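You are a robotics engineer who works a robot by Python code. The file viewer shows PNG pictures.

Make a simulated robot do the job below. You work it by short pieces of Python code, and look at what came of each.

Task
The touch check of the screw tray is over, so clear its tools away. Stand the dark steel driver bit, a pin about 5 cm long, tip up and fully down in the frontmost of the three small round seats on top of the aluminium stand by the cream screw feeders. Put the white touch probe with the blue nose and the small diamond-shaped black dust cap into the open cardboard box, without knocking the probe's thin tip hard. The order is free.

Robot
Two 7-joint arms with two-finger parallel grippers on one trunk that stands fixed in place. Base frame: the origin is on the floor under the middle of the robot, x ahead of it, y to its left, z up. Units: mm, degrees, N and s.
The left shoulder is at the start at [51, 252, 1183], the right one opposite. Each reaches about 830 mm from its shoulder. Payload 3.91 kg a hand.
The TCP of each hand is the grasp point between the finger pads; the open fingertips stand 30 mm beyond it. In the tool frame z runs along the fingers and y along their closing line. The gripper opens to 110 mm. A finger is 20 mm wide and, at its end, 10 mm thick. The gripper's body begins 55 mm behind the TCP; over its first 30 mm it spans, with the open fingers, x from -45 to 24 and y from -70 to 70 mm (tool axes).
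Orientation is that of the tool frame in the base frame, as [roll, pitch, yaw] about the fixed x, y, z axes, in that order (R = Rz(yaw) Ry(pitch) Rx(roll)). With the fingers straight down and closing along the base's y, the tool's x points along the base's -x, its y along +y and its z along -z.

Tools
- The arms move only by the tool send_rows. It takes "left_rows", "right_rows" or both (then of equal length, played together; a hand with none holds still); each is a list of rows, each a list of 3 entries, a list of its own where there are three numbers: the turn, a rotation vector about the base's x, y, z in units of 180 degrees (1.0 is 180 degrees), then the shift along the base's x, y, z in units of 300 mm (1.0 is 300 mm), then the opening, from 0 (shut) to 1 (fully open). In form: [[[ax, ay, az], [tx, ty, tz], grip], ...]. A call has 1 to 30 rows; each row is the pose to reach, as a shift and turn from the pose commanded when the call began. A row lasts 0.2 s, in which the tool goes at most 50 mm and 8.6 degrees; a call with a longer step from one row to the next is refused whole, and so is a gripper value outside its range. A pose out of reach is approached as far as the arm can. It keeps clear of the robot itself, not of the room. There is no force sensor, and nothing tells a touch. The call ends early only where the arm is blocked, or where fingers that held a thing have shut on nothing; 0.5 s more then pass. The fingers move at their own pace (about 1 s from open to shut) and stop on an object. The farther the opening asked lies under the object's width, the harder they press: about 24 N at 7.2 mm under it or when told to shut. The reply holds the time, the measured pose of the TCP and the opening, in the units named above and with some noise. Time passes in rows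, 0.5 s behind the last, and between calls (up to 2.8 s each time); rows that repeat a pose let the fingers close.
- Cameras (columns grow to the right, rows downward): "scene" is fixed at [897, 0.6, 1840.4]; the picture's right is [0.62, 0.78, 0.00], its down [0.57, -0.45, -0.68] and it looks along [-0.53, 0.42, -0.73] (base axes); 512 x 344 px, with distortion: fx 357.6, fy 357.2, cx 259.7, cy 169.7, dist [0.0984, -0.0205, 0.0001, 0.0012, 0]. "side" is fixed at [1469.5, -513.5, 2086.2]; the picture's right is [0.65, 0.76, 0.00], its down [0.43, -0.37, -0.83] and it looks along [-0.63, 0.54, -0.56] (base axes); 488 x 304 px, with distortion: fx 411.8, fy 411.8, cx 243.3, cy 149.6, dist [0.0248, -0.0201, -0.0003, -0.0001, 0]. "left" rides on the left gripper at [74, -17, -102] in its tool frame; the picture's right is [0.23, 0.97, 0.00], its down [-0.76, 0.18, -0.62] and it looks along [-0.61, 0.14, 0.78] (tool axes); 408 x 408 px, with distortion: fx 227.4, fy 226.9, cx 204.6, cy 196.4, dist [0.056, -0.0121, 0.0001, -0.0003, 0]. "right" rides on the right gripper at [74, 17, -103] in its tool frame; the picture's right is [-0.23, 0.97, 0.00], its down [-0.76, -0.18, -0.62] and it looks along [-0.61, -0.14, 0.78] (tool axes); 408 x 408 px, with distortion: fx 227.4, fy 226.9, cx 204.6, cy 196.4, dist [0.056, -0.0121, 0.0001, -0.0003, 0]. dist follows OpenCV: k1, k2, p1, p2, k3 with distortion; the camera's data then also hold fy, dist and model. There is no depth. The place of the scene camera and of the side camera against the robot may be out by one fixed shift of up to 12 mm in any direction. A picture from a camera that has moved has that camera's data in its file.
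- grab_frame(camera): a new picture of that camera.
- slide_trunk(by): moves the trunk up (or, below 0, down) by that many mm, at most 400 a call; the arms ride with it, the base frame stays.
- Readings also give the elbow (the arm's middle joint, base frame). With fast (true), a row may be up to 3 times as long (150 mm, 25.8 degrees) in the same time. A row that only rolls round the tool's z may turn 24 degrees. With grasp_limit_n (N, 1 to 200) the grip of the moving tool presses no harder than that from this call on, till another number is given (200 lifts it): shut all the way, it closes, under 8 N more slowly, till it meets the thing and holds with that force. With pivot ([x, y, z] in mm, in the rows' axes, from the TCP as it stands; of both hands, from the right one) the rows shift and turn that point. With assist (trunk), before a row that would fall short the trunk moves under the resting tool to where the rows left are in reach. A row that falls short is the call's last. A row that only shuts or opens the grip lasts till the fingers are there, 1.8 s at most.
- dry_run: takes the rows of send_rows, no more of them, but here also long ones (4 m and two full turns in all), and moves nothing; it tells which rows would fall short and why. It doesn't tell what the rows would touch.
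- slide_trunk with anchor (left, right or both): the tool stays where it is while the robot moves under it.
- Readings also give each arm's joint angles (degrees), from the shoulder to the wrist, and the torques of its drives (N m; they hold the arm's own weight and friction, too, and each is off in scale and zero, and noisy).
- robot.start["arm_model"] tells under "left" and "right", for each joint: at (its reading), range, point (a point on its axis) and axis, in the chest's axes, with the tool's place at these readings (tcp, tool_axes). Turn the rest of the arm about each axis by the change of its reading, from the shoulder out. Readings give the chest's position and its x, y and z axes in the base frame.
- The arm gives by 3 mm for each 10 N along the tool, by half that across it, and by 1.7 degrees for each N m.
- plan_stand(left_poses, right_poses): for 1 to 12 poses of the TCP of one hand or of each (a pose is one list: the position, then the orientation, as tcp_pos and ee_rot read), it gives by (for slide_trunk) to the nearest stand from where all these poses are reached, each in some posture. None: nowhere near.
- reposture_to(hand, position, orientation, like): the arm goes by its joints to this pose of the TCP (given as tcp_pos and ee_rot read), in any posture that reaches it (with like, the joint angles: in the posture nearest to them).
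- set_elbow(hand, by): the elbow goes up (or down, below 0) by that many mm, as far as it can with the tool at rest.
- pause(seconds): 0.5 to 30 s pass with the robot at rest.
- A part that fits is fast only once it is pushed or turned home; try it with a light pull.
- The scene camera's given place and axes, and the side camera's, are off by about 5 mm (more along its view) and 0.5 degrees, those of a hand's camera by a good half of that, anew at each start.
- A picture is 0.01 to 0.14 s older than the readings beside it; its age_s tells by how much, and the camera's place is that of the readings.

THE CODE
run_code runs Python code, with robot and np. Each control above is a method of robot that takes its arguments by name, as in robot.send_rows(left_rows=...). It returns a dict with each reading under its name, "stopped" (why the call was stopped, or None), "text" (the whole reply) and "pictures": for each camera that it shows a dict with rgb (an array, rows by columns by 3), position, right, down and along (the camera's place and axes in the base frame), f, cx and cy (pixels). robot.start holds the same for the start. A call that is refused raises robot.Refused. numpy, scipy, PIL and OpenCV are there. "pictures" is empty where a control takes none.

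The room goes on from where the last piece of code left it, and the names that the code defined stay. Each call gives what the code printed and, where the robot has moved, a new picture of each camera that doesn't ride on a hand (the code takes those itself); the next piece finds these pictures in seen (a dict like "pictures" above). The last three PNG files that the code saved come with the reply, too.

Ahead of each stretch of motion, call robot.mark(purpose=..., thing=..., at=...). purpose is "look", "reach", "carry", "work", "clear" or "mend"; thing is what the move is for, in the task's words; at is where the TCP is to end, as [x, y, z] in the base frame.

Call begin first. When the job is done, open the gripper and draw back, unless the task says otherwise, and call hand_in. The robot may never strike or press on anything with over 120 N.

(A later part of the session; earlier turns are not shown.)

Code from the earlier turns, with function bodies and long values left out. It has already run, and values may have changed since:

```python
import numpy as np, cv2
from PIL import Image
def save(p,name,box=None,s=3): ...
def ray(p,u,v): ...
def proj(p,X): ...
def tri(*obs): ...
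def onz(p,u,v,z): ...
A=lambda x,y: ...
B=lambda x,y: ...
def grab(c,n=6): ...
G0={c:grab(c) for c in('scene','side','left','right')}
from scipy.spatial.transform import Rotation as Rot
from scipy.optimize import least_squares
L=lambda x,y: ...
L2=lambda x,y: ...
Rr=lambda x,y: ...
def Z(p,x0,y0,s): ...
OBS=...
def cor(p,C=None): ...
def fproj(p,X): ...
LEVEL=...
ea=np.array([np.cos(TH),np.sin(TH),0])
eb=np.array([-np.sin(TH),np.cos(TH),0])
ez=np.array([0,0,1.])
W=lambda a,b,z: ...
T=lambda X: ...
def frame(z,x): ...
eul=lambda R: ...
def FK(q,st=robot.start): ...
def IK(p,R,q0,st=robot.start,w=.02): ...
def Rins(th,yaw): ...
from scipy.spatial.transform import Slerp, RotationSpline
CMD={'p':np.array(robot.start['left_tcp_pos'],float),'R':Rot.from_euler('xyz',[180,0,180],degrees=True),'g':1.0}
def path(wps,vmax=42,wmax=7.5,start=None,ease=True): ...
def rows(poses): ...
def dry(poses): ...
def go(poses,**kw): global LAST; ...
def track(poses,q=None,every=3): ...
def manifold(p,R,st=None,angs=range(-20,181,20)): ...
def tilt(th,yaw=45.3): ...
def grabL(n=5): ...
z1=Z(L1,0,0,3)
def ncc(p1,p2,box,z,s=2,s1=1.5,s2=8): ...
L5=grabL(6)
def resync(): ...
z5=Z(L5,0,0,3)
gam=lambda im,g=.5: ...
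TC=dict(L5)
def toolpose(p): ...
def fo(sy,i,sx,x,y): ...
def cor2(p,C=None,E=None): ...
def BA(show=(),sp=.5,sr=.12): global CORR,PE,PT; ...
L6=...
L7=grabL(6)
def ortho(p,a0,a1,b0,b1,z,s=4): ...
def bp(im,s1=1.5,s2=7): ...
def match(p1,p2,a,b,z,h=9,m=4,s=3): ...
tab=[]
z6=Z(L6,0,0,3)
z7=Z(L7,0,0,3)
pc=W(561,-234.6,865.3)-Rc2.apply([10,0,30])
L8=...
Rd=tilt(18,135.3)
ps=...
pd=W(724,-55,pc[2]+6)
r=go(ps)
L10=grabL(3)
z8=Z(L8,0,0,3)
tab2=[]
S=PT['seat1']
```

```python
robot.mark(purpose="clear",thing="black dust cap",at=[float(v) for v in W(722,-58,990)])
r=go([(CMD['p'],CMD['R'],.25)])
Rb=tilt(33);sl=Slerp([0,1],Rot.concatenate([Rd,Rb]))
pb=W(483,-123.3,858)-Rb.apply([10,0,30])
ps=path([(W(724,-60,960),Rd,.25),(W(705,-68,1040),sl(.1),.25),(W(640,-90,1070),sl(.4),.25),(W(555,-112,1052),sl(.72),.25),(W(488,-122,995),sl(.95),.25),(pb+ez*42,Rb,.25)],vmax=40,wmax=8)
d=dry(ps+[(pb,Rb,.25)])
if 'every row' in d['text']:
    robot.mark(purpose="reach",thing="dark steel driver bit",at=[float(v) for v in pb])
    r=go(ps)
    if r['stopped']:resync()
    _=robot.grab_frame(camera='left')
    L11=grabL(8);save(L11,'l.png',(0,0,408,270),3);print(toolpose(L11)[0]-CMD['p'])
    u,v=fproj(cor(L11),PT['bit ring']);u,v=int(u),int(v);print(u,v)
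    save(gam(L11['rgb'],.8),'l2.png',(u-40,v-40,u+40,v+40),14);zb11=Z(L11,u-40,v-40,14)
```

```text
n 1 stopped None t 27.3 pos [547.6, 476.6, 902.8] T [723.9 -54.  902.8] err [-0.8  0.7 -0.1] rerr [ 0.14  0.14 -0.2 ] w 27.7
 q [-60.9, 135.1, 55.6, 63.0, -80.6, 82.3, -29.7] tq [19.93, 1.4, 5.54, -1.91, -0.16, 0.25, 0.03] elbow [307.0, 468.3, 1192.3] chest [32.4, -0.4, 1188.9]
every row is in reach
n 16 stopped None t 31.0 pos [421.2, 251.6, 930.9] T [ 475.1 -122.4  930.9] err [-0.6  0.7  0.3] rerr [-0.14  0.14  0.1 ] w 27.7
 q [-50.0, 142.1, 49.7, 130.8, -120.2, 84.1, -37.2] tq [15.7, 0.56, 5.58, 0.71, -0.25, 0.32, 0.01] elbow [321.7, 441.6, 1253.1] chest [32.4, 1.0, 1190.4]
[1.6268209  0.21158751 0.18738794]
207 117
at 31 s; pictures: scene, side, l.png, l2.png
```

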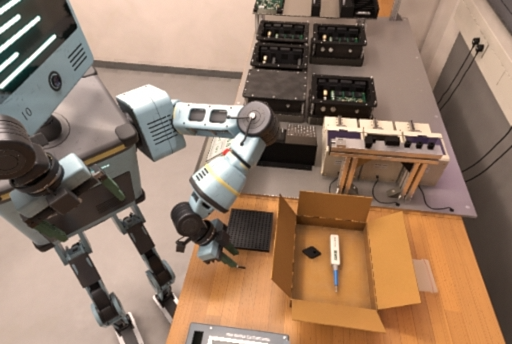

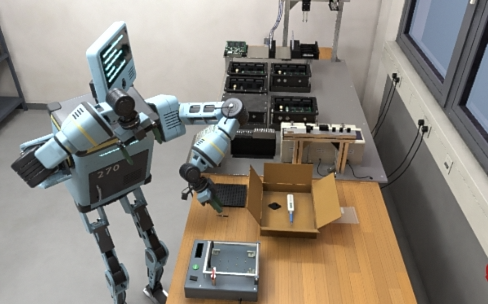

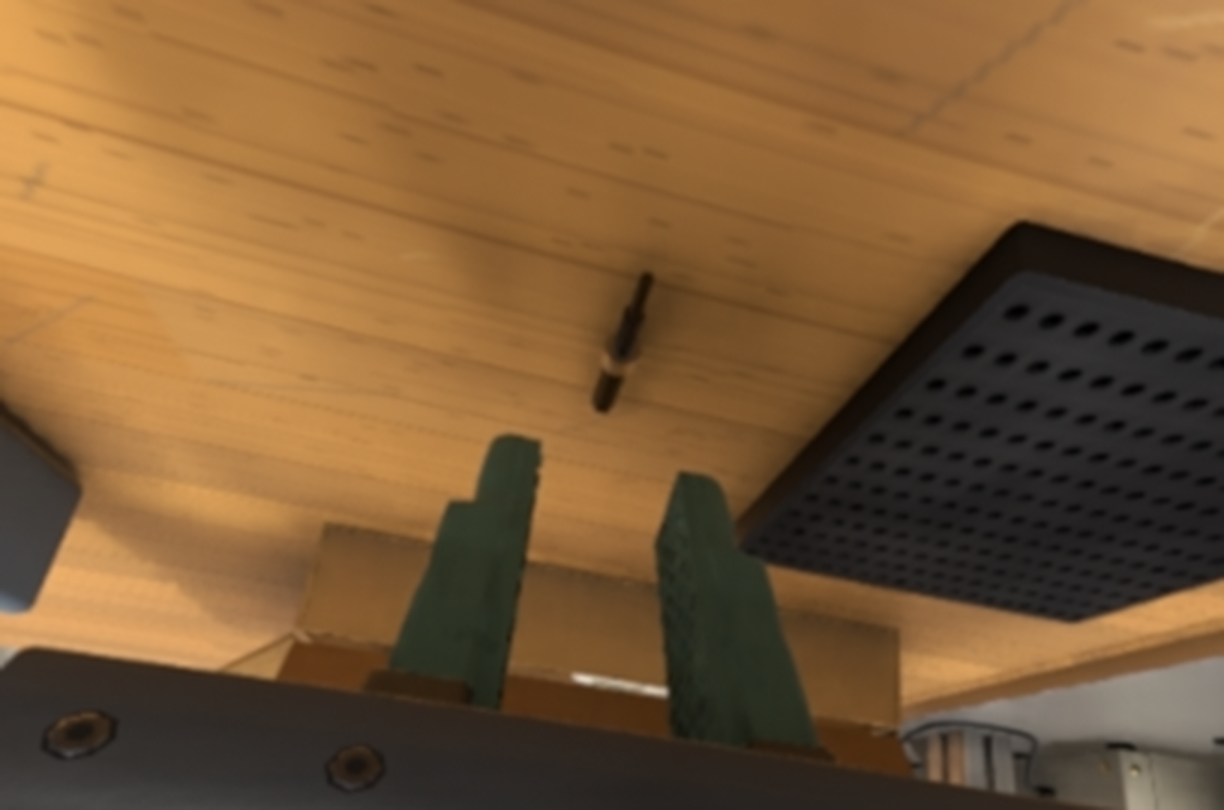

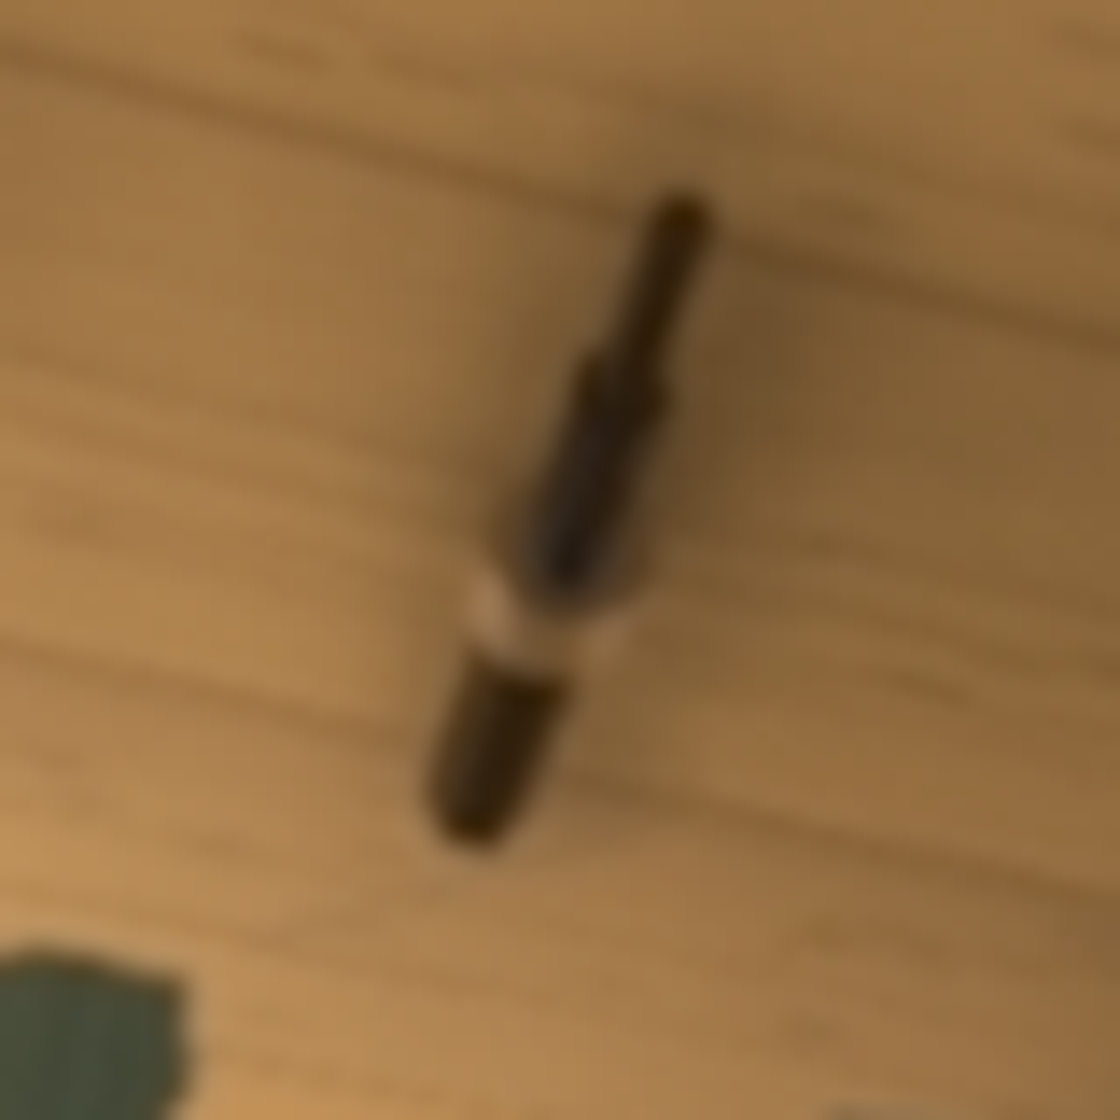

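```python
z11=Z(L11,0,0,3)
OBS['h1'].append(z11(1016,313));OBS['h3'].append(z11(973,352));OBS['mat FR'].append(z11(741,547));OBS['mat BR'].append(z11(1075,622));OBS['boxrim NL'].append(z11(294,630))
OBS['mat FR'].pop()
OBS['boxfoot N']=[z11(325,523),z6(438,342),z5(416,313),z8(583,647)];OBS['boxfoot F']=[z11(899,629),z6(941,552),z5(888,549),z1(226,245)]
n=0
for k in tab+tab2:
    a,b,_=T(PT[k]);m=match(L7,L11,a,b,857.5,h=9)
    if m and m[0]>.75 and m[1]>.004:
        X=onz(cor2(L7),*OBS[k][0][1:],857.5);OBS[k].append((L11,*fproj(cor2(L11),X+W(m[2],m[3],0))));n+=1
print(n)
BA(show=['bit tip','bit butt','bit ring','mat FR','mat BR','h1','h3','boxfoot N','boxfoot F','boxrim NL']+tab2,sp=.7,sr=.1)
def bitmask(cam,box,P,dvec,segs,ss=3):
    u0,v0,u1,v1=box
    uu,vv=np.meshgrid(u0+(np.arange((u1-u0)*ss)+.5)/ss-.5,v0+(np.arange((v1-v0)*ss)+.5)/ss-.5)
    K=np.array([[cam['f'],0,cam['cx']],[0,cam['fy'],cam['cy']],[0,0,1]])
    xy=cv2.undistortPoints(np.stack([uu,vv],-1).reshape(-1,1,2),K,np.array(cam['dist'],float))[:,0]
    D=xy[:,:1]*cam['right']+xy[:,1:]*cam['down']+cam['along'];D/=np.linalg.norm(D,axis=1)[:,None]
    o=cam['position']-P;os_=o@dvec;ds=D@dvec;op=o-os_*dvec;Dp=D-ds[:,None]*dvec
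    tc=-(Dp@op)/(Dp*Dp).sum(1);out=[]
    for s0,s1,r in segs:
        t0=(s0-os_)/ds;t1=(s1-os_)/ds;t=np.clip(tc,np.minimum(t0,t1),np.maximum(t0,t1))
        dist=np.linalg.norm(op+t[:,None]*Dp,axis=1);px=np.linalg.norm(o)/cam['f']/ss
        out.append(np.clip(.5+(r-dist)/px/1.5,0,1).reshape(uu.shape))
    return out
def draw_bit(p,cam,P,dvec,segs,half=35,s=8,c=None,g=.8):
    u,v=fproj(cam,P+dvec*26 if c is None else c);u0,v0=max(int(u)-half,0),max(int(v)-half,0);u0=min(u0,p['rgb'].shape[1]-2*half)
    t=np.array(Image.fromarray(gam(p['rgb'][v0:v0+2*half,u0:u0+2*half],g).astype(np.uint8)).resize((2*half*s,)*2,Image.LANCZOS))
    e1=np.cross(dvec,[.3,.5,.8]);e1/=np.linalg.norm(e1);e2=np.cross(dvec,e1);an=np.linspace(0,2*np.pi,40)[:,None]
    for s0,s1,r in segs:
        X=np.vstack([P+dvec*x+r*(np.cos(an)*e1+np.sin(an)*e2) for x in(s0,s1)])
        q=((fproj(cam,X).T-[u0,v0]+.5)*s-.5).round().astype(np.int32);cv2.polylines(t,[cv2.convexHull(q)],True,(0,255,255),1)
    return t
views=[L5,L6,L7,L11];P00=W(521,-123.4,861);d00=-ea+ez*.07;d00/=np.linalg.norm(d00)
VB=[]
for p in views:
    cam=cor2(p);q=fproj(cam,np.array([P00-d00*5,P00+d00*(57 if p is not L7 else 22)])).T
    box=[int(max(q[:,0].min()-12,0)),int(max(q[:,1].min()-12,0)),int(min(q[:,0].max()+12,408)),int(min(q[:,1].max()+12,408))]
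    im=(p['rgb'][box[1]:box[3],box[0]:box[2],0]/255)
    dn=lambda m:cv2.resize(m,im.shape[::-1],interpolation=cv2.INTER_AREA)
    ms=bitmask(cam,box,P00,d00,[(-4,57,6.5),(17.5,28,6.5)])
    VB.append((cam,box,im,(dn(ms[0])>.5)&(dn(ms[1])<.1)))
def unpack(x):
    d=-ea+x[3]*eb+x[4]*ez;return W(*x[:3]),d/np.linalg.norm(d),[(0,22,x[7]),(22,x[5],x[8]),(x[5]-1,x[6],x[9])]
def resb(x):
    P,d,segs=unpack(x);r=[]
    for cam,box,im,use in VB:
        m=np.max(bitmask(cam,box,P,d,segs),0);m=cv2.resize(cv2.GaussianBlur(m,(0,0),2.4),im.shape[::-1],interpolation=cv2.INTER_AREA)
        yy,xx=np.nonzero(use);mm=m[use];Am=np.stack([mm,1-mm,(1-mm)*xx,(1-mm)*yy],1)
        r.append(Am@np.linalg.lstsq(Am,im[use],rcond=None)[0]-im[use])
    return np.concatenate(r)
x0=np.array([521,-123.4,861.5,0,.05,39,52,2.7,2.2,1.3]);sc=np.array([1,1,1,.03,.03,1,1,.3,.3,.3])
s=least_squares(lambda y:resb(x0+(y-1)*sc),np.ones(10),diff_step=.05);xb=x0+(s.x-1)*sc;print(xb.round(3),s.fun.std())
Pb,db,sg=unpack(xb)
SEG=[(0,20,xb[7]),(20,25,4.5),(25,xb[5],xb[8]),(xb[5],xb[6],xb[9])]
t=[draw_bit(p,cor2(p),Pb,db,SEG) for p in views];save(np.vstack([np.hstack(t[:2]),np.hstack(t[2:])]),'a.png',None,1)
```

```text
4
scene [  0.39  -0.12  -0.39  -8.88  -3.95 -11.09] [0.19 0.16 0.14 3.36 3.79 2.12]
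side [ 0.02  0.3   0.24 -0.63 -0.25  4.27] [0.15 0.14 0.15 4.56 4.79 3.89]
left [ 0.2   0.2   0.04  2.22 -2.    2.95] [0.11 0.11 0.09 0.36 0.33 0.41]
right [-0.14  0.09  0.1   2.52  0.89  3.77] [0.18 0.19 0.16 2.04 1.98 1.88]
 pose [ 209.8  299.1 1379.6] [ 0.02  0.02  0.13 -0.09  0.41 -0.16]
 pose [ 507.7  253.1 1022.4] [-0.04 -0.03 -0.05  0.29 -0.74 -0.01]
 pose [ 512.1  253.6 1009.4] [ 0.03  0.11 -0.03 -0.15 -0.17  0.53]
 pose [536.2 274.5 928. ] [ 0.01  0.01  0.   -0.59  0.31  0.36]
 pose [ 334.8  386.1 1059.1] [ 0.05 -0.06  0.07  0.95  0.19  0.41]
 pose [338.7 386.8 907. ] [-0.01 -0.05  0.03  1.72 -0.37 -0.17]
 pose [421.2 251.6 930.9] [-0.01  0.03  0.02 -1.89 -0.18 -0.49]
 pose [560.6 232.4 899.5] [ 0.02  0.01  0.03 -0.4   0.4  -0.4 ]
bit tip [418.5 246.6 864.5] [ 469.7 -124.   864.5] [0.8 0.8 1.1] [0.3, 0.3, 0.3, 0.1]
bit butt [454.5 283.4 863.5] [ 521.2 -123.7  863.5] [0.4 0.7 1. ] [0.2, 0.1, 0.3, 0.7, 0.1, 0.2, 0.2]
bit ring [437.9 267.1 864.5] [ 497.9 -123.3  864.5] [0.5 0.6 1. ] [0.5, 0.6, 0.2, 0.2, 0.5, 0.3]
mat FR [455.6 373.7 870.6] [586.1 -61.  870.6] [0.5 0.8 0.7] [0.2, 0.3, 0.1, 0.2, 0.3, 0.3, 0.2]
mat BR [352.8 476.2 870.2] [586.6  84.2 870.2] [0.6 0.8 0.8] [0.2, 0.1, 0.3, 0.5, 0.4, 0.0, 0.3, 0.6]
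boxrim NL [623.4 313.6 909. ] [ 661.4 -222.5  909. ] [0.8 0.8 0.8] [0.3, 0.4, 0.6, 0.3, 0.9]
h1 [355.7 281.9 871.1] [450.6 -54.5 871.1] [0.5 0.5 0.6] [0.3, 0.1, 0.2]
h3 [363.8 290.1 871.1] [462.1 -54.5 871.1] [0.5 0.5 0.6] [0.2, 0.1, 0.2]
u535_-180 [504.2 253.4 858.2] [ 534.8 -180.1  858.2] [0.5 0.5 0.8] [0.0, 0.1, 0.1, 0.1, 0.2]
u535_-170 [497.1 260.6 858.1] [ 534.9 -170.1  858.1] [0.4 0.6 0.9] [0.1, 0.1, 0.1, 0.1]
u535_-150 [482.9 274.4 858.4] [ 534.7 -150.2  858.4] [0.4 0.6 0.7] [0.1, 0.3, 0.2, 0.2, 0.1]
u555_-280 [588.8 197.4 858.3] [ 554.5 -279.7  858.3] [0.9 0.5 0.9] [0.2, 0.2]
boxfoot N [621.5 311.5 859.6] [ 658.6 -222.7  859.6] [1.  1.  1.1] [0.2, 0.4, 0.4, 0.3]
boxfoot F [424.2 507.5 859.3] [659.2  55.5 859.3] [0.7 1.1 1. ] [0.2, 0.2, 0.2, 0.1]
[ 522.083 -122.157  859.336   -0.001    0.076   39.743   50.704    3.419
    2.819    1.528] 0.0461351283118368
at 31 s; pictures: a.png
```

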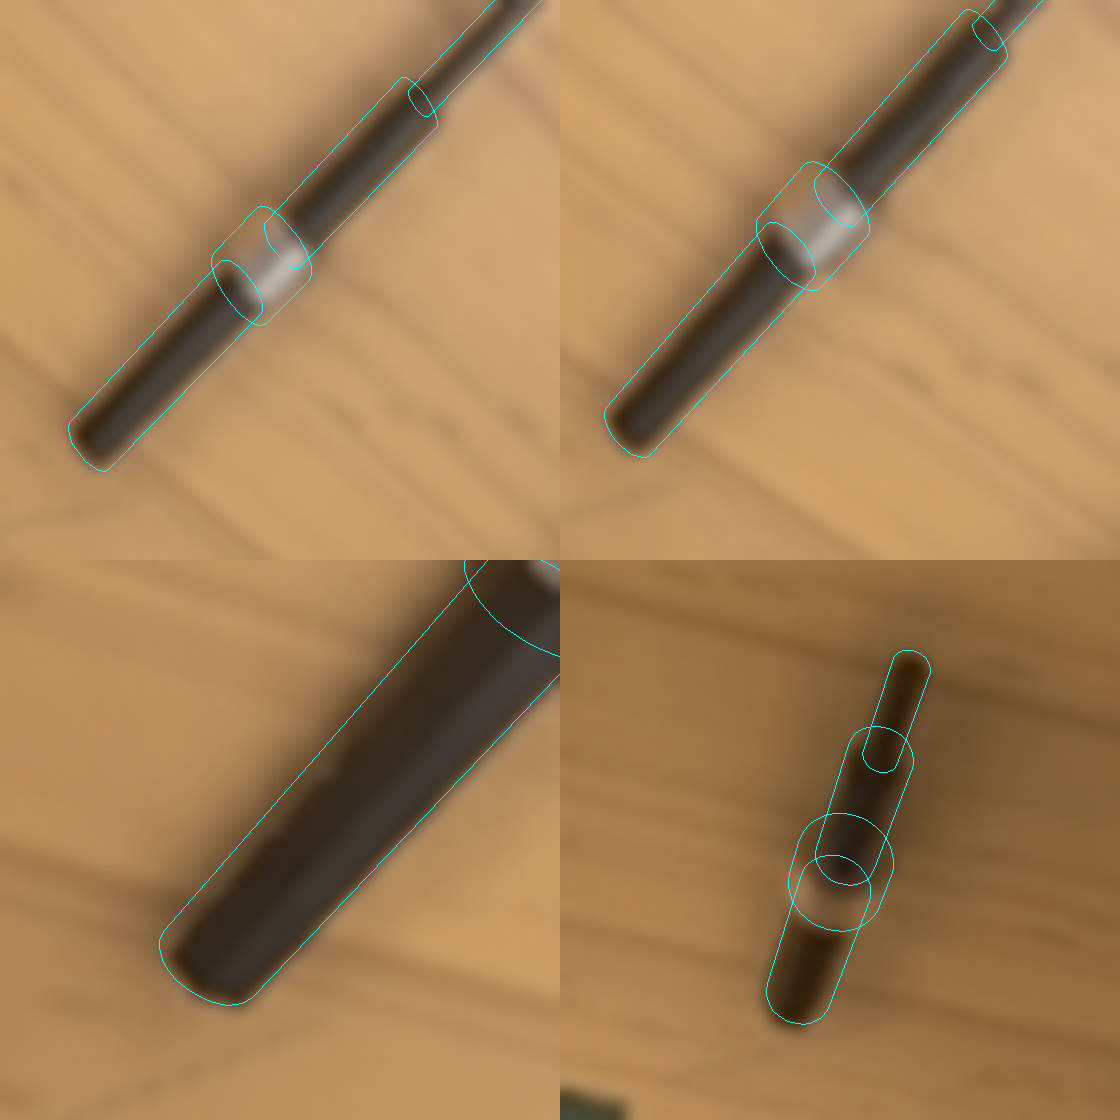

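```python
pb=W(483.6,-122.6,859.8)-Rb.apply([10,0,30]);p0=CMD['p'].copy()
robot.mark(purpose="reach",thing="dark steel driver bit",at=[float(v) for v in pb])
r=go([(p0+(pb-p0)*f,Rb,g) for f,g in((.3,.21),(.68,.17),(.92,.17),(1,.17))],grasp_limit_n=200)
if r['stopped']:resync()
_=robot.grab_frame(camera='left')
L12=grabL(8);print(toolpose(L12)[0]-CMD['p']);L12['cmd']=(CMD['p'].copy(),CMD['R'])
def camat(p,R):
    c=cor(TC);q=dict(c);q['position']=p+R.apply(c['position'])
    for k in('right','down','along'):q[k]=R.apply(c[k])
    return q
Pb=W(521,-122.6,860.9);db=-ea+ez*.085;db/=np.linalg.norm(db);SEG=[(0,20,2.8),(20,25,4.5),(25,39,2.3),(39,51.5,1.3)]
save(L12,'l.png',(0,0,408,270),3)
save(draw_bit(L12,camat(*L12['cmd']),Pb,db,SEG,half=40,s=14),'a.png',None,1)
```

```text
n 4 stopped None t 32.2 pos [421.3, 252.2, 890.6] T [ 475.6 -122.1  890.6] err [-0.4  0.3  0.2] rerr [-0.13  0.01  0.35] w 18.8
 q [-54.9, 144.1, 46.8, 128.1, -125.6, 82.0, -34.0] tq [15.63, 0.7, 5.28, 0.88, -0.1, 0.24, -0.05] elbow [328.1, 428.9, 1227.9] chest [32.3, 0.9, 1190.4]
[-0.53532541  0.32168655 -0.40955248]
at 32 s; pictures: scene, side, l.png, a.png
```

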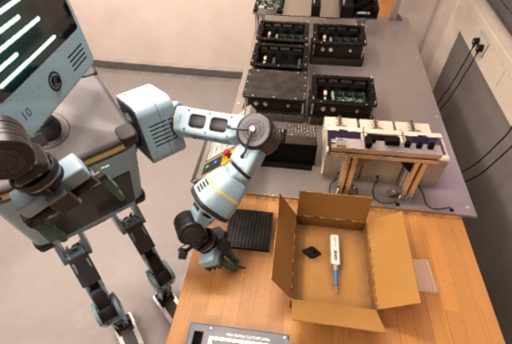

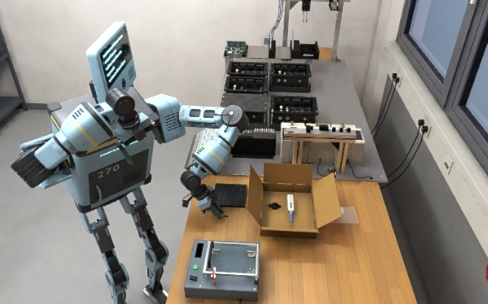

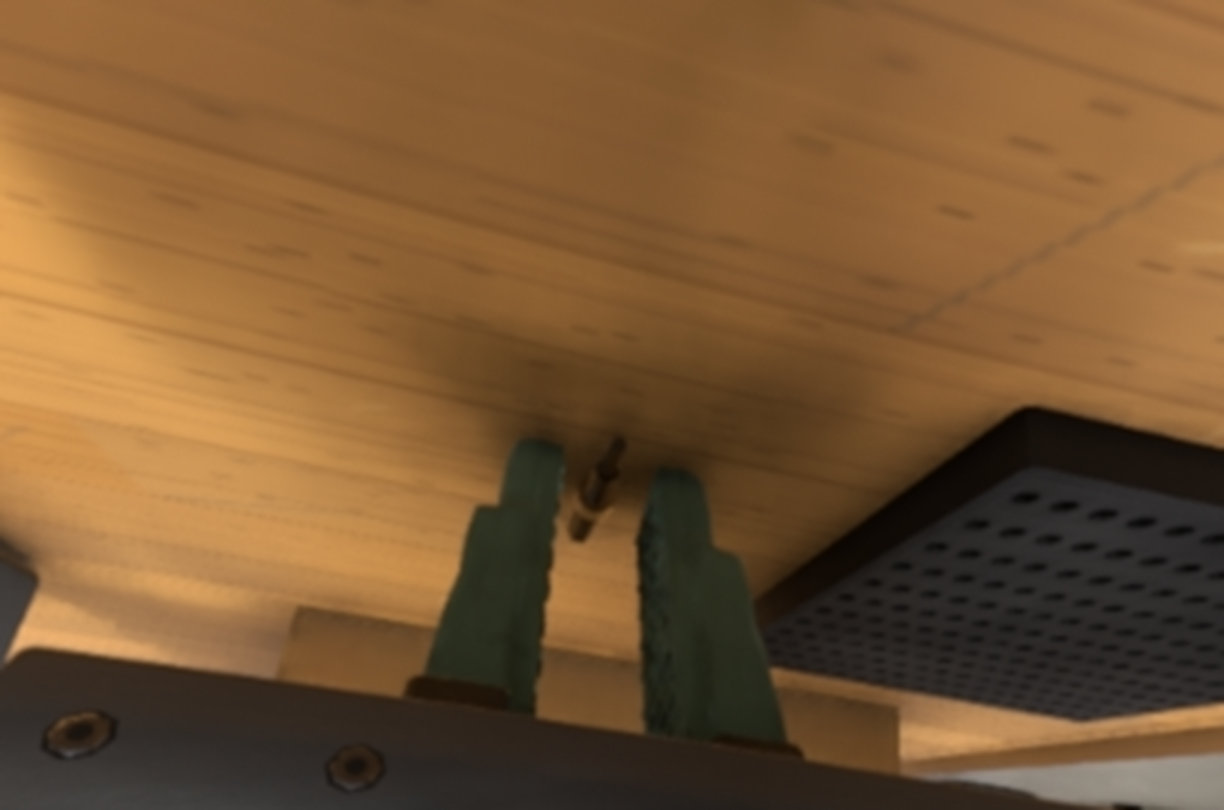

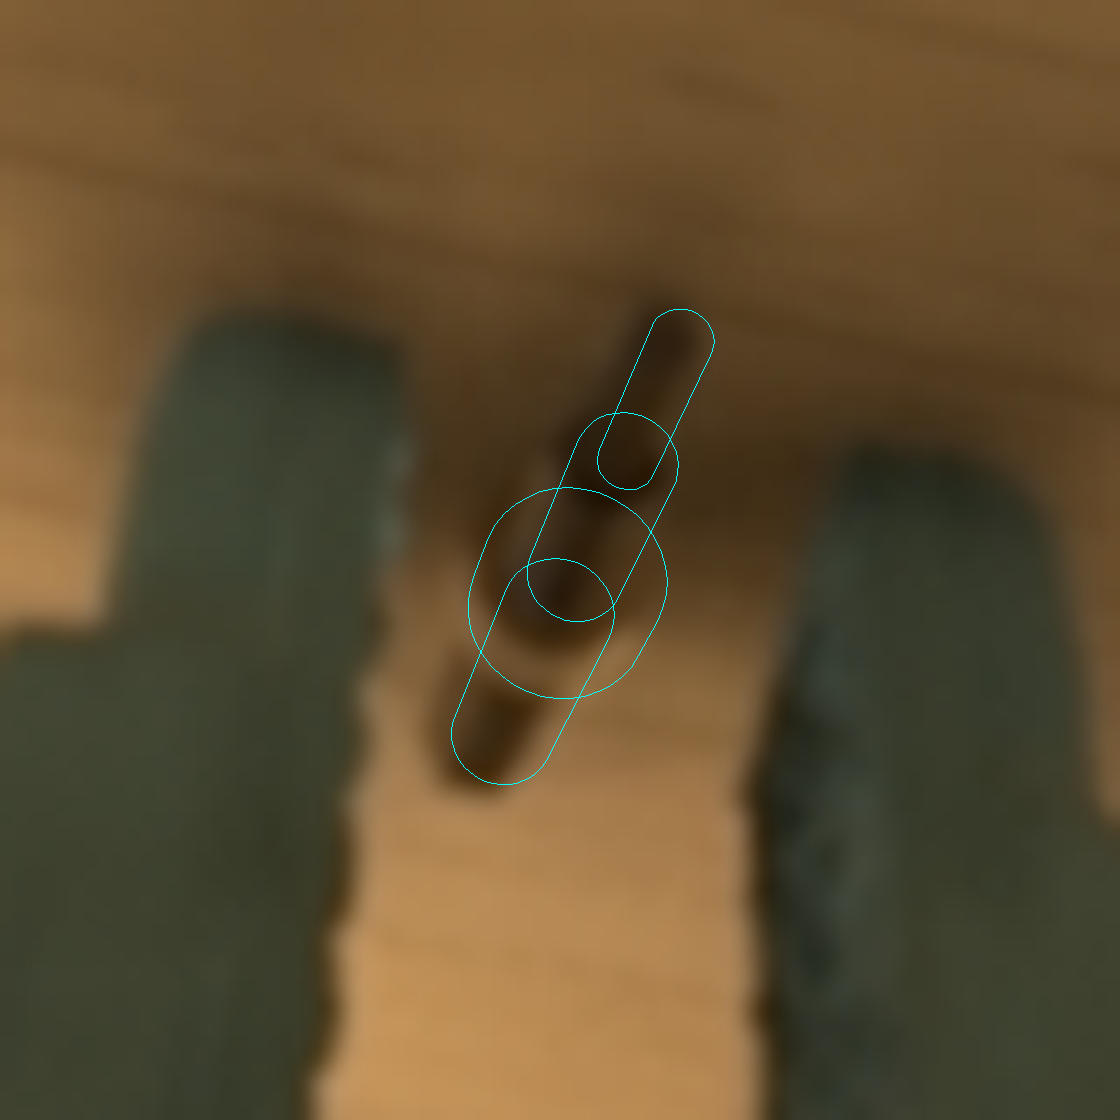

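```python
r=go([(CMD['p'],Rb,0.)])
_=robot.grab_frame(camera='left')
L13=grabL(8);L13['cmd']=(CMD['p'].copy(),CMD['R'])
Pt=Rb.inv().apply(Pb-pb);dt=Rb.inv().apply(db);print(Pt,dt)
save(draw_bit(L13,cor(TC),Pt,dt,SEG,half=40,s=14,g=.6),'a.png',None,1)
G3={c:grab(c,6) for c in('scene','side','right')}
for c in G3:G3[c]['name']=c
save(np.hstack([draw_bit(G3[c],cor(G3[c]),Pb,db,SEG,half=18,s=16,g=1) for c in('scene','side')]),'b.png',None,1)
save(G3['right'],'c.png',None,2)
```

```text
n 1 stopped None t 32.7 pos [419.8, 251.2, 890.7] T [ 473.8 -121.7  890.7] err [-1.9 -0.7  0.3] rerr [-0.07  0.07  0.3 ] w 3.9
 q [-54.8, 144.2, 46.8, 128.2, -125.6, 82.1, -34.0] tq [14.7, 1.15, 4.68, 1.14, -0.1, 0.29, 0.08] elbow [328.1, 428.9, 1227.9] chest [32.3, 0.8, 1190.4]
[-21.96538218  -0.          49.44696228] [ 0.78952921 -0.         -0.61371299]
at 33 s; pictures: scene, side, a.png, b.png, c.png
```

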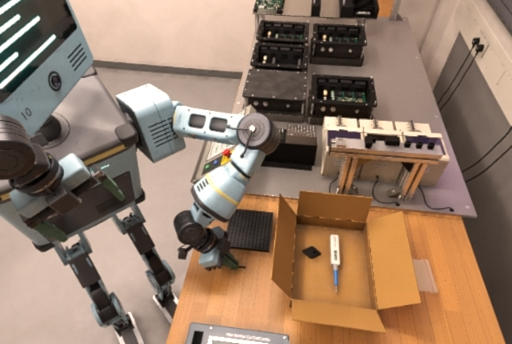

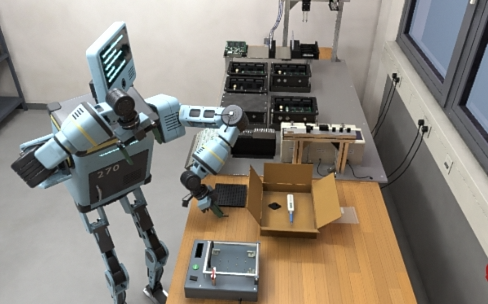

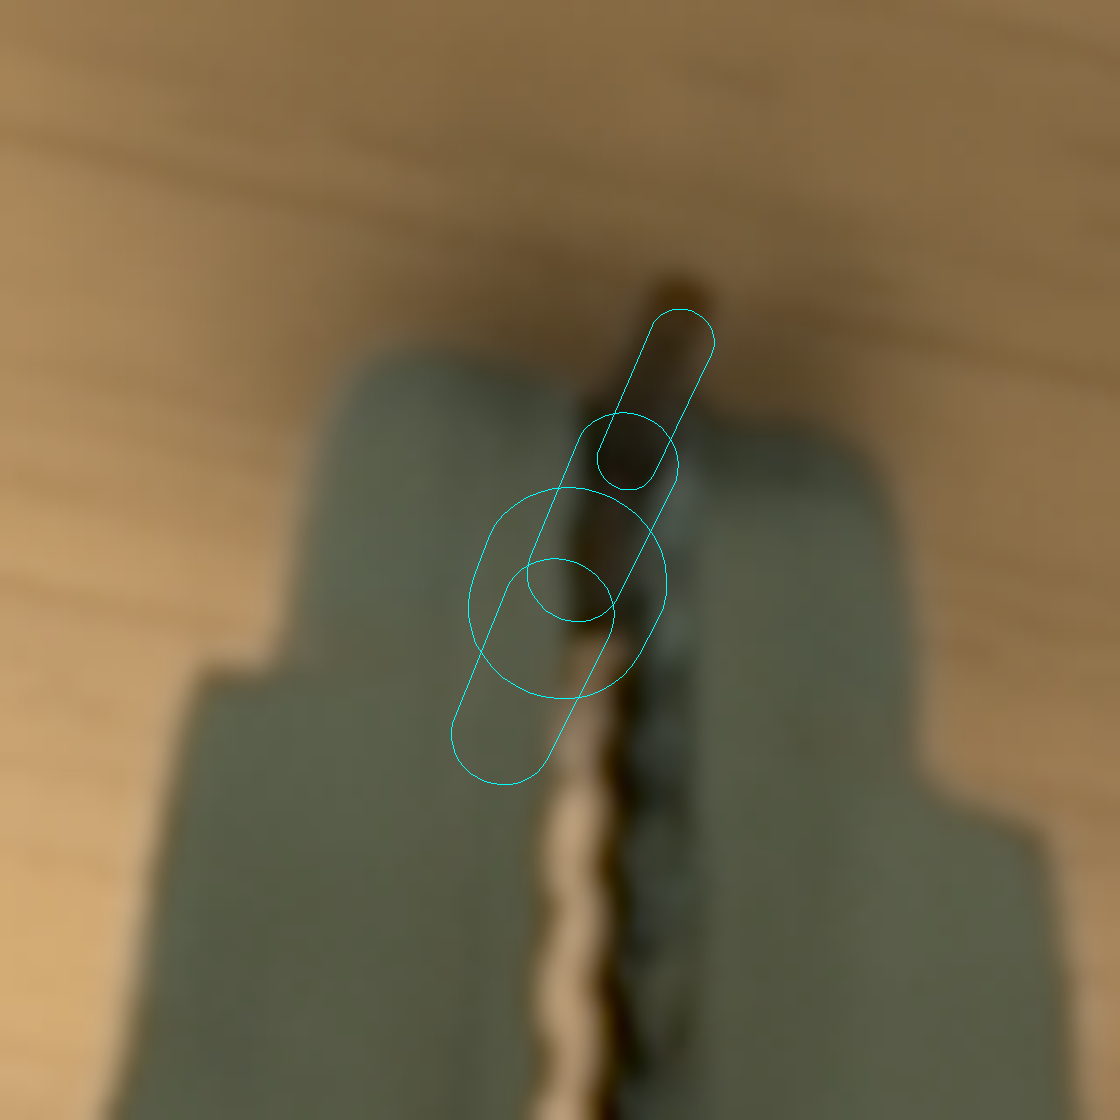

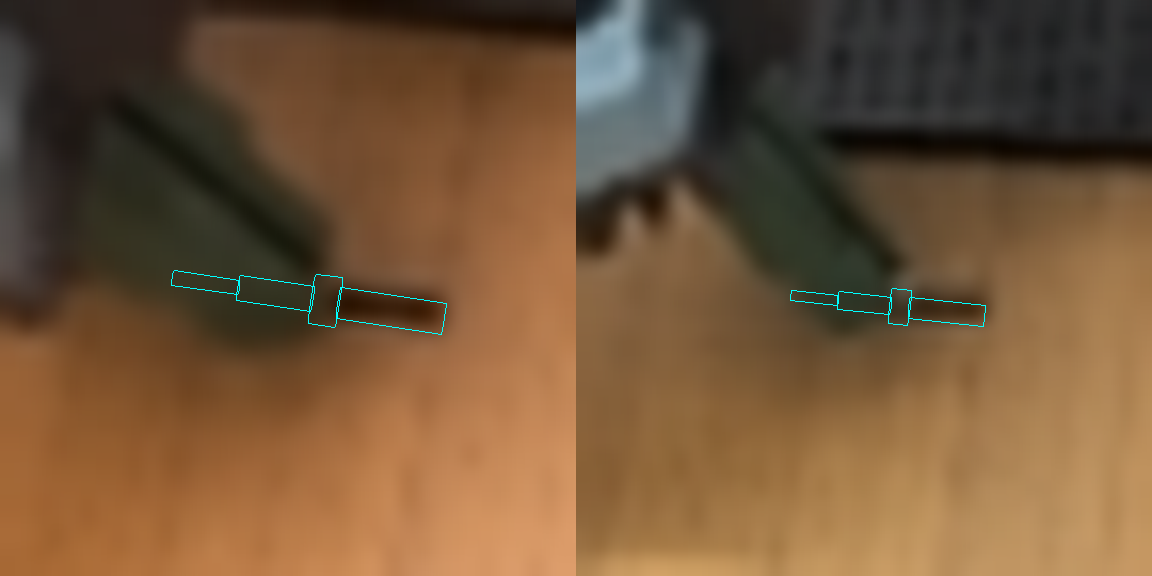

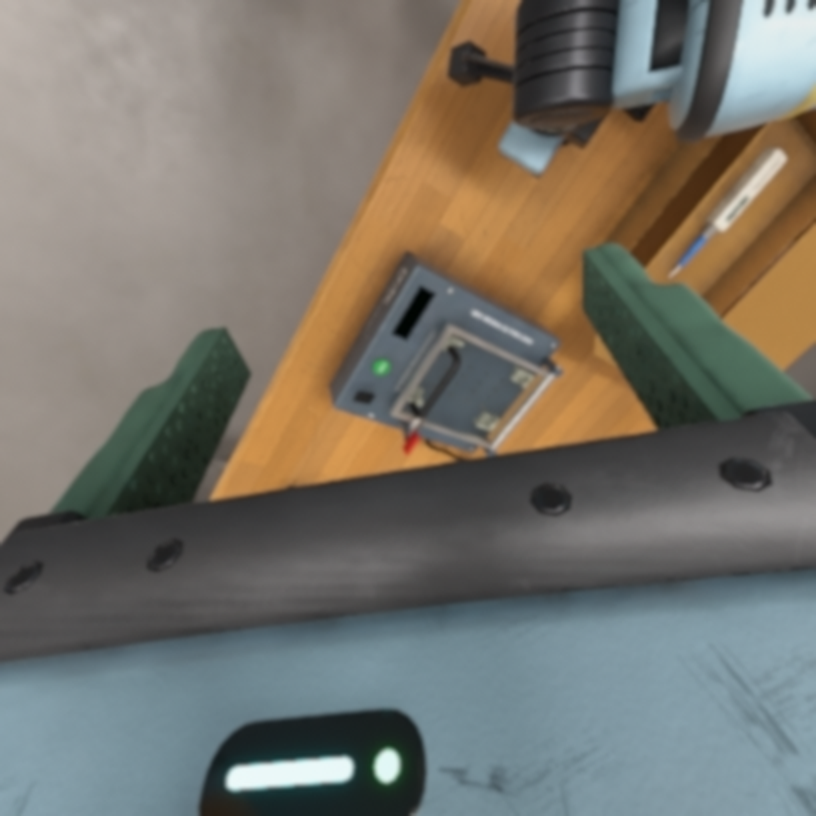

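```python
def shift(p1,p2,box):
    u0,v0,u1,v1=box;a=bp(p1['rgb'],.8,5)[v0:v1,u0:u1];b=bp(p2['rgb'],.8,5)[v0:v1,u0:u1]
    w=np.eye(2,3,dtype=np.float32);c,w=cv2.findTransformECC(a,b,w,cv2.MOTION_TRANSLATION,(3,100,1e-6),None,1);return round(c,3),w[:,2].round(2)
for box in[(290,125,400,235),(280,30,400,120),(20,50,160,130),(0,170,130,215)]: print(shift(L12,L13,box))
def crop(p,box,s,g=.6): return np.array(Image.fromarray(gam(p['rgb'][box[1]:box[3],box[0]:box[2]],g).astype(np.uint8)).resize(((box[2]-box[0])*s,(box[3]-box[1])*s),Image.BICUBIC))
bx=(184,138,216,188)
im=np.hstack([crop(p,bx,20) for p in(L12,L13)]).astype(float);save(((im-15)*1.7).clip(0,255),'a.png',None,1)
u,v=fproj(cor(G3['scene']),Pb+db*20).astype(int);bx2=(u-14,v-10,u+14,v+10)
u,v=fproj(cor(G3['side']),Pb+db*20).astype(int);bx3=(u-14,v-10,u+14,v+10)
save(np.vstack([np.hstack([crop(p['scene'],bx2,22,1) for p in(G0,G3)]),np.hstack([crop(p['side'],bx3,22,1) for p in(G0,G3)])]),'b.png',None,1)
```

```text
(0.994, array([ 0.06, -0.99], dtype=float32))
(0.994, array([ 0.03, -1.04], dtype=float32))
(0.971, array([ 1.12, -1.09], dtype=float32))
(0.991, array([ 0.77, -0.74], dtype=float32))
at 33 s; pictures: a.png, b.png
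```

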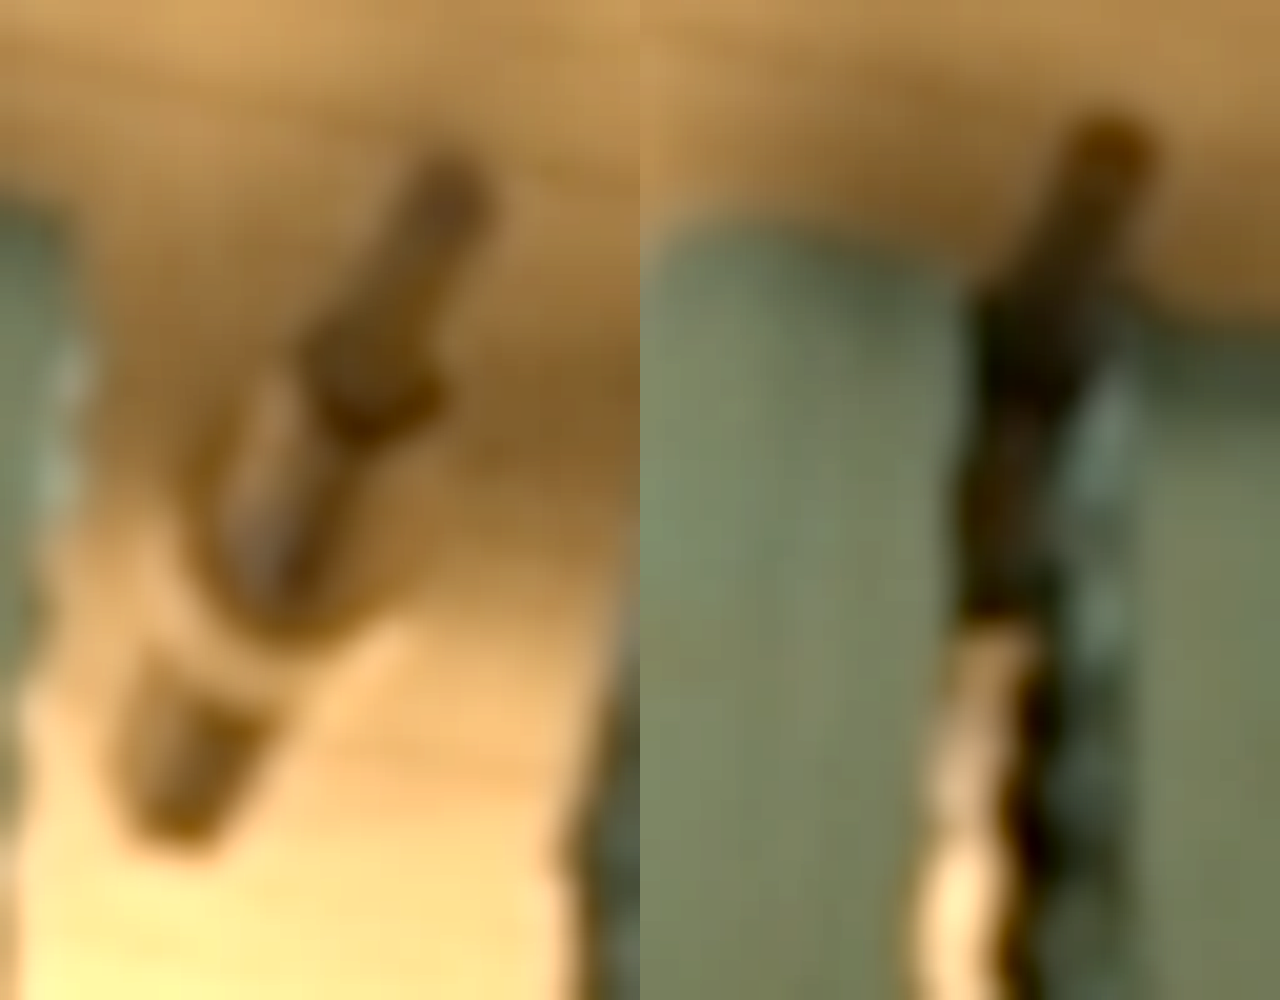

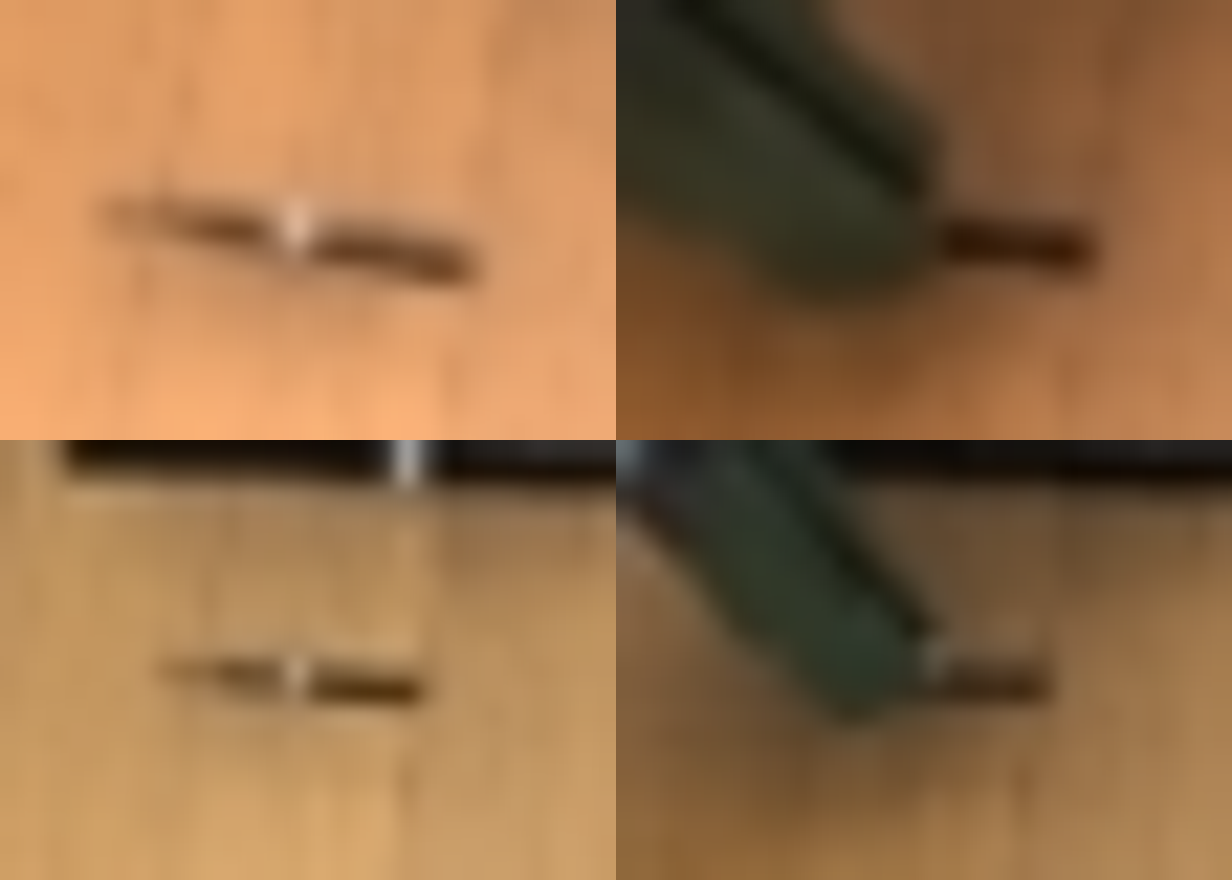

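```python
S=PT['seat1'];print(T(S))
THE=36.7;YAW=63
dt=np.array([np.cos(np.radians(THE)),0,-np.sin(np.radians(THE))]);Pt=np.array([-21.7,0,49.7])
Ri=Rins(THE,YAW)
def Rmid(f):
    el=57+(THE-57)*f;yw=45.3+(YAW-45.3)*f
    return Rins(el,yw)*Rot.from_euler('z',180*(1-f),degrees=True)
print((Rmid(0)*Rb.inv()).magnitude(),T(Rmid(.5).apply([100,0,0])))
at=lambda B,R=None:B-(R or Ri).apply(Pt)
V1=at(S+W(-85,-65,50));print(T(V1))
ps=path([(pb+ez*35,Rb,0),(W(490,-110,1010),Rmid(.13),0),(W(560,-60,1110),Rmid(.38),0),(W(670,20,1180),Rmid(.65),0),(W(770,90,1205),Rmid(.86),0),(V1,Ri,0)],vmax=36,wmax=8)
print(len(ps));track(ps);d=dry(ps)
```

```text
[ 974.5  218.9 1109.9]
1.949075887517934e-16 [ 15.4 -98.8   0. ]
[ 863.9  145.8 1207. ]
27
0 [ 475.6 -122.6  911.4] [ -52.  143.   48.  130. -123.   83.  -36.] 0.0 elbow [ 537.3   73.9 1242.2]
3 [ 485.9 -113.6  995.4] [ -43.  137.   55.  134. -113.   90.  -24.] 0.0 elbow [ 534.1  115.1 1280.2]
6 [ 510.   -95.  1052.7] [ -36.  130.   58.  135. -109.   96.  -10.] 0.0 elbow [ 530.   160.1 1294.2]
9 [ 547.3  -69.  1097.6] [ -31.  123.   60.  133. -109.  100.    2.] 0.0 elbow [ 524.3  207.  1292.7]
12 [ 589.6  -38.5 1135.1] [ -28.  115.   62.  129. -111.  103.   13.] 0.0 elbow [ 516.5  248.6 1281.1]
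15 [ 639.9   -1.7 1166.7] [ -25.  109.   63.  124. -116.  104.   22.] 0.0 elbow [ 507.6  282.  1264.2]
18 [ 692.8   36.4 1188.3] [ -24.  104.   64.  116. -122.  103.   33.] 0.0 elbow [ 500.6  303.  1248.6]
21 [ 749.8   76.5 1203.2] [ -24.  101.   65.  107. -127.   98.   45.] 0.0 elbow [ 496.3  314.2 1237.8]
24 [ 822.9  122.3 1206.6] [ -27.  101.   66.   92. -131.   88.   58.] 0.0 elbow [ 497.7  313.2 1234. ]
26 [ 863.9  145.8 1207. ] [ -29.  103.   66.   82. -132.   81.   64.] 0.0 elbow [ 502.6  303.6 1237.8]
left hand would fall short: row 25, 26, 27 (row 25: joint 7 at its end (1 is at the shoulder); short by 12.0 mm and 136.0 degrees; another posture of the arm reaches the last pose; with assist the robot looks for a place from which the rows are in reach)
at 33 s; pictures: scene, side
```

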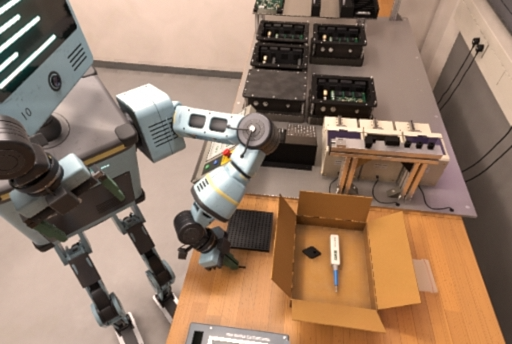

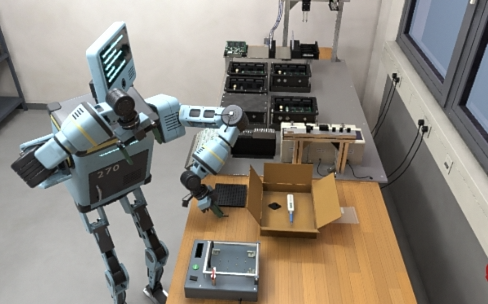

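```python
def rows(poses):
    out=[];prev=np.zeros(3)
    for p,R,g in poses:
        v=(R*CMD['R'].inv()).as_rotvec()/np.pi;n=np.linalg.norm(v)
        if n>1e-6:
            v2=v-2*v/n
            if np.linalg.norm(v2-prev)<np.linalg.norm(v-prev):v=v2
        prev=v;out.append([[float(x) for x in v],[float(x) for x in (p-CMD['p'])/300],float(g)])
    return out
def snap(n=8,fixed=True):
    _=robot.grab_frame(camera='left');p=grabL(n);p['cmd']=(CMD['p'].copy(),CMD['R'])
    tp,tR=toolpose(p);print('cam pose err',(tp-CMD['p']).round(2),np.degrees((tR*CMD['R'].inv()).as_rotvec()).round(2))
    if fixed:
        p['G']={}
        for c in('scene','side'):
            _=robot.grab_frame(camera=c);p['G'][c]=grab(c,6);p['G'][c]['name']=c
    return p
def bitworld(p):
    P,R=p['cmd'];return P+R.apply(Pt),R.apply(dt)
d=dry(ps)
if 'every row' in d['text']:
    robot.mark(purpose="carry",thing="dark steel driver bit",at=[float(v) for v in at(S-ez*16)])
    r=go(ps)
    if r['stopped']:resync()
    M1=snap();save(gam(M1['rgb'],.7),'l.png',(0,0,408,270),3)
    save(draw_bit(M1,cor(TC),Pt,dt,SEG,half=40,s=14,g=.6),'a.png',None,1)
    save(np.hstack([draw_bit(M1['G'][c],cor(M1['G'][c]),*bitworld(M1),SEG,half=18,s=18,g=1) for c in('scene','side')]),'b.png',None,1)
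```

```text
every row is in reach
n 27 stopped None t 38.6 pos [502.7, 717.3, 1206.7] T [ 863.5  147.2 1206.7] err [-1.4  0.7 -0.3] rerr [ 0.1  -0.25  0.06] w 3.9
 q [-26.1, 103.1, 62.5, 81.9, -131.4, 80.9, 64.3] tq [11.34, 10.85, 7.36, 0.12, -0.86, -0.46, -0.01] elbow [137.1, 569.2, 1237.7] chest [31.8, 0.6, 1189.0]
cam pose err [ 0.58 -0.53  0.2 ] [ 0.13 -0.28  0.06]
at 39 s; pictures: scene, side, l.png, a.png, b.png
```

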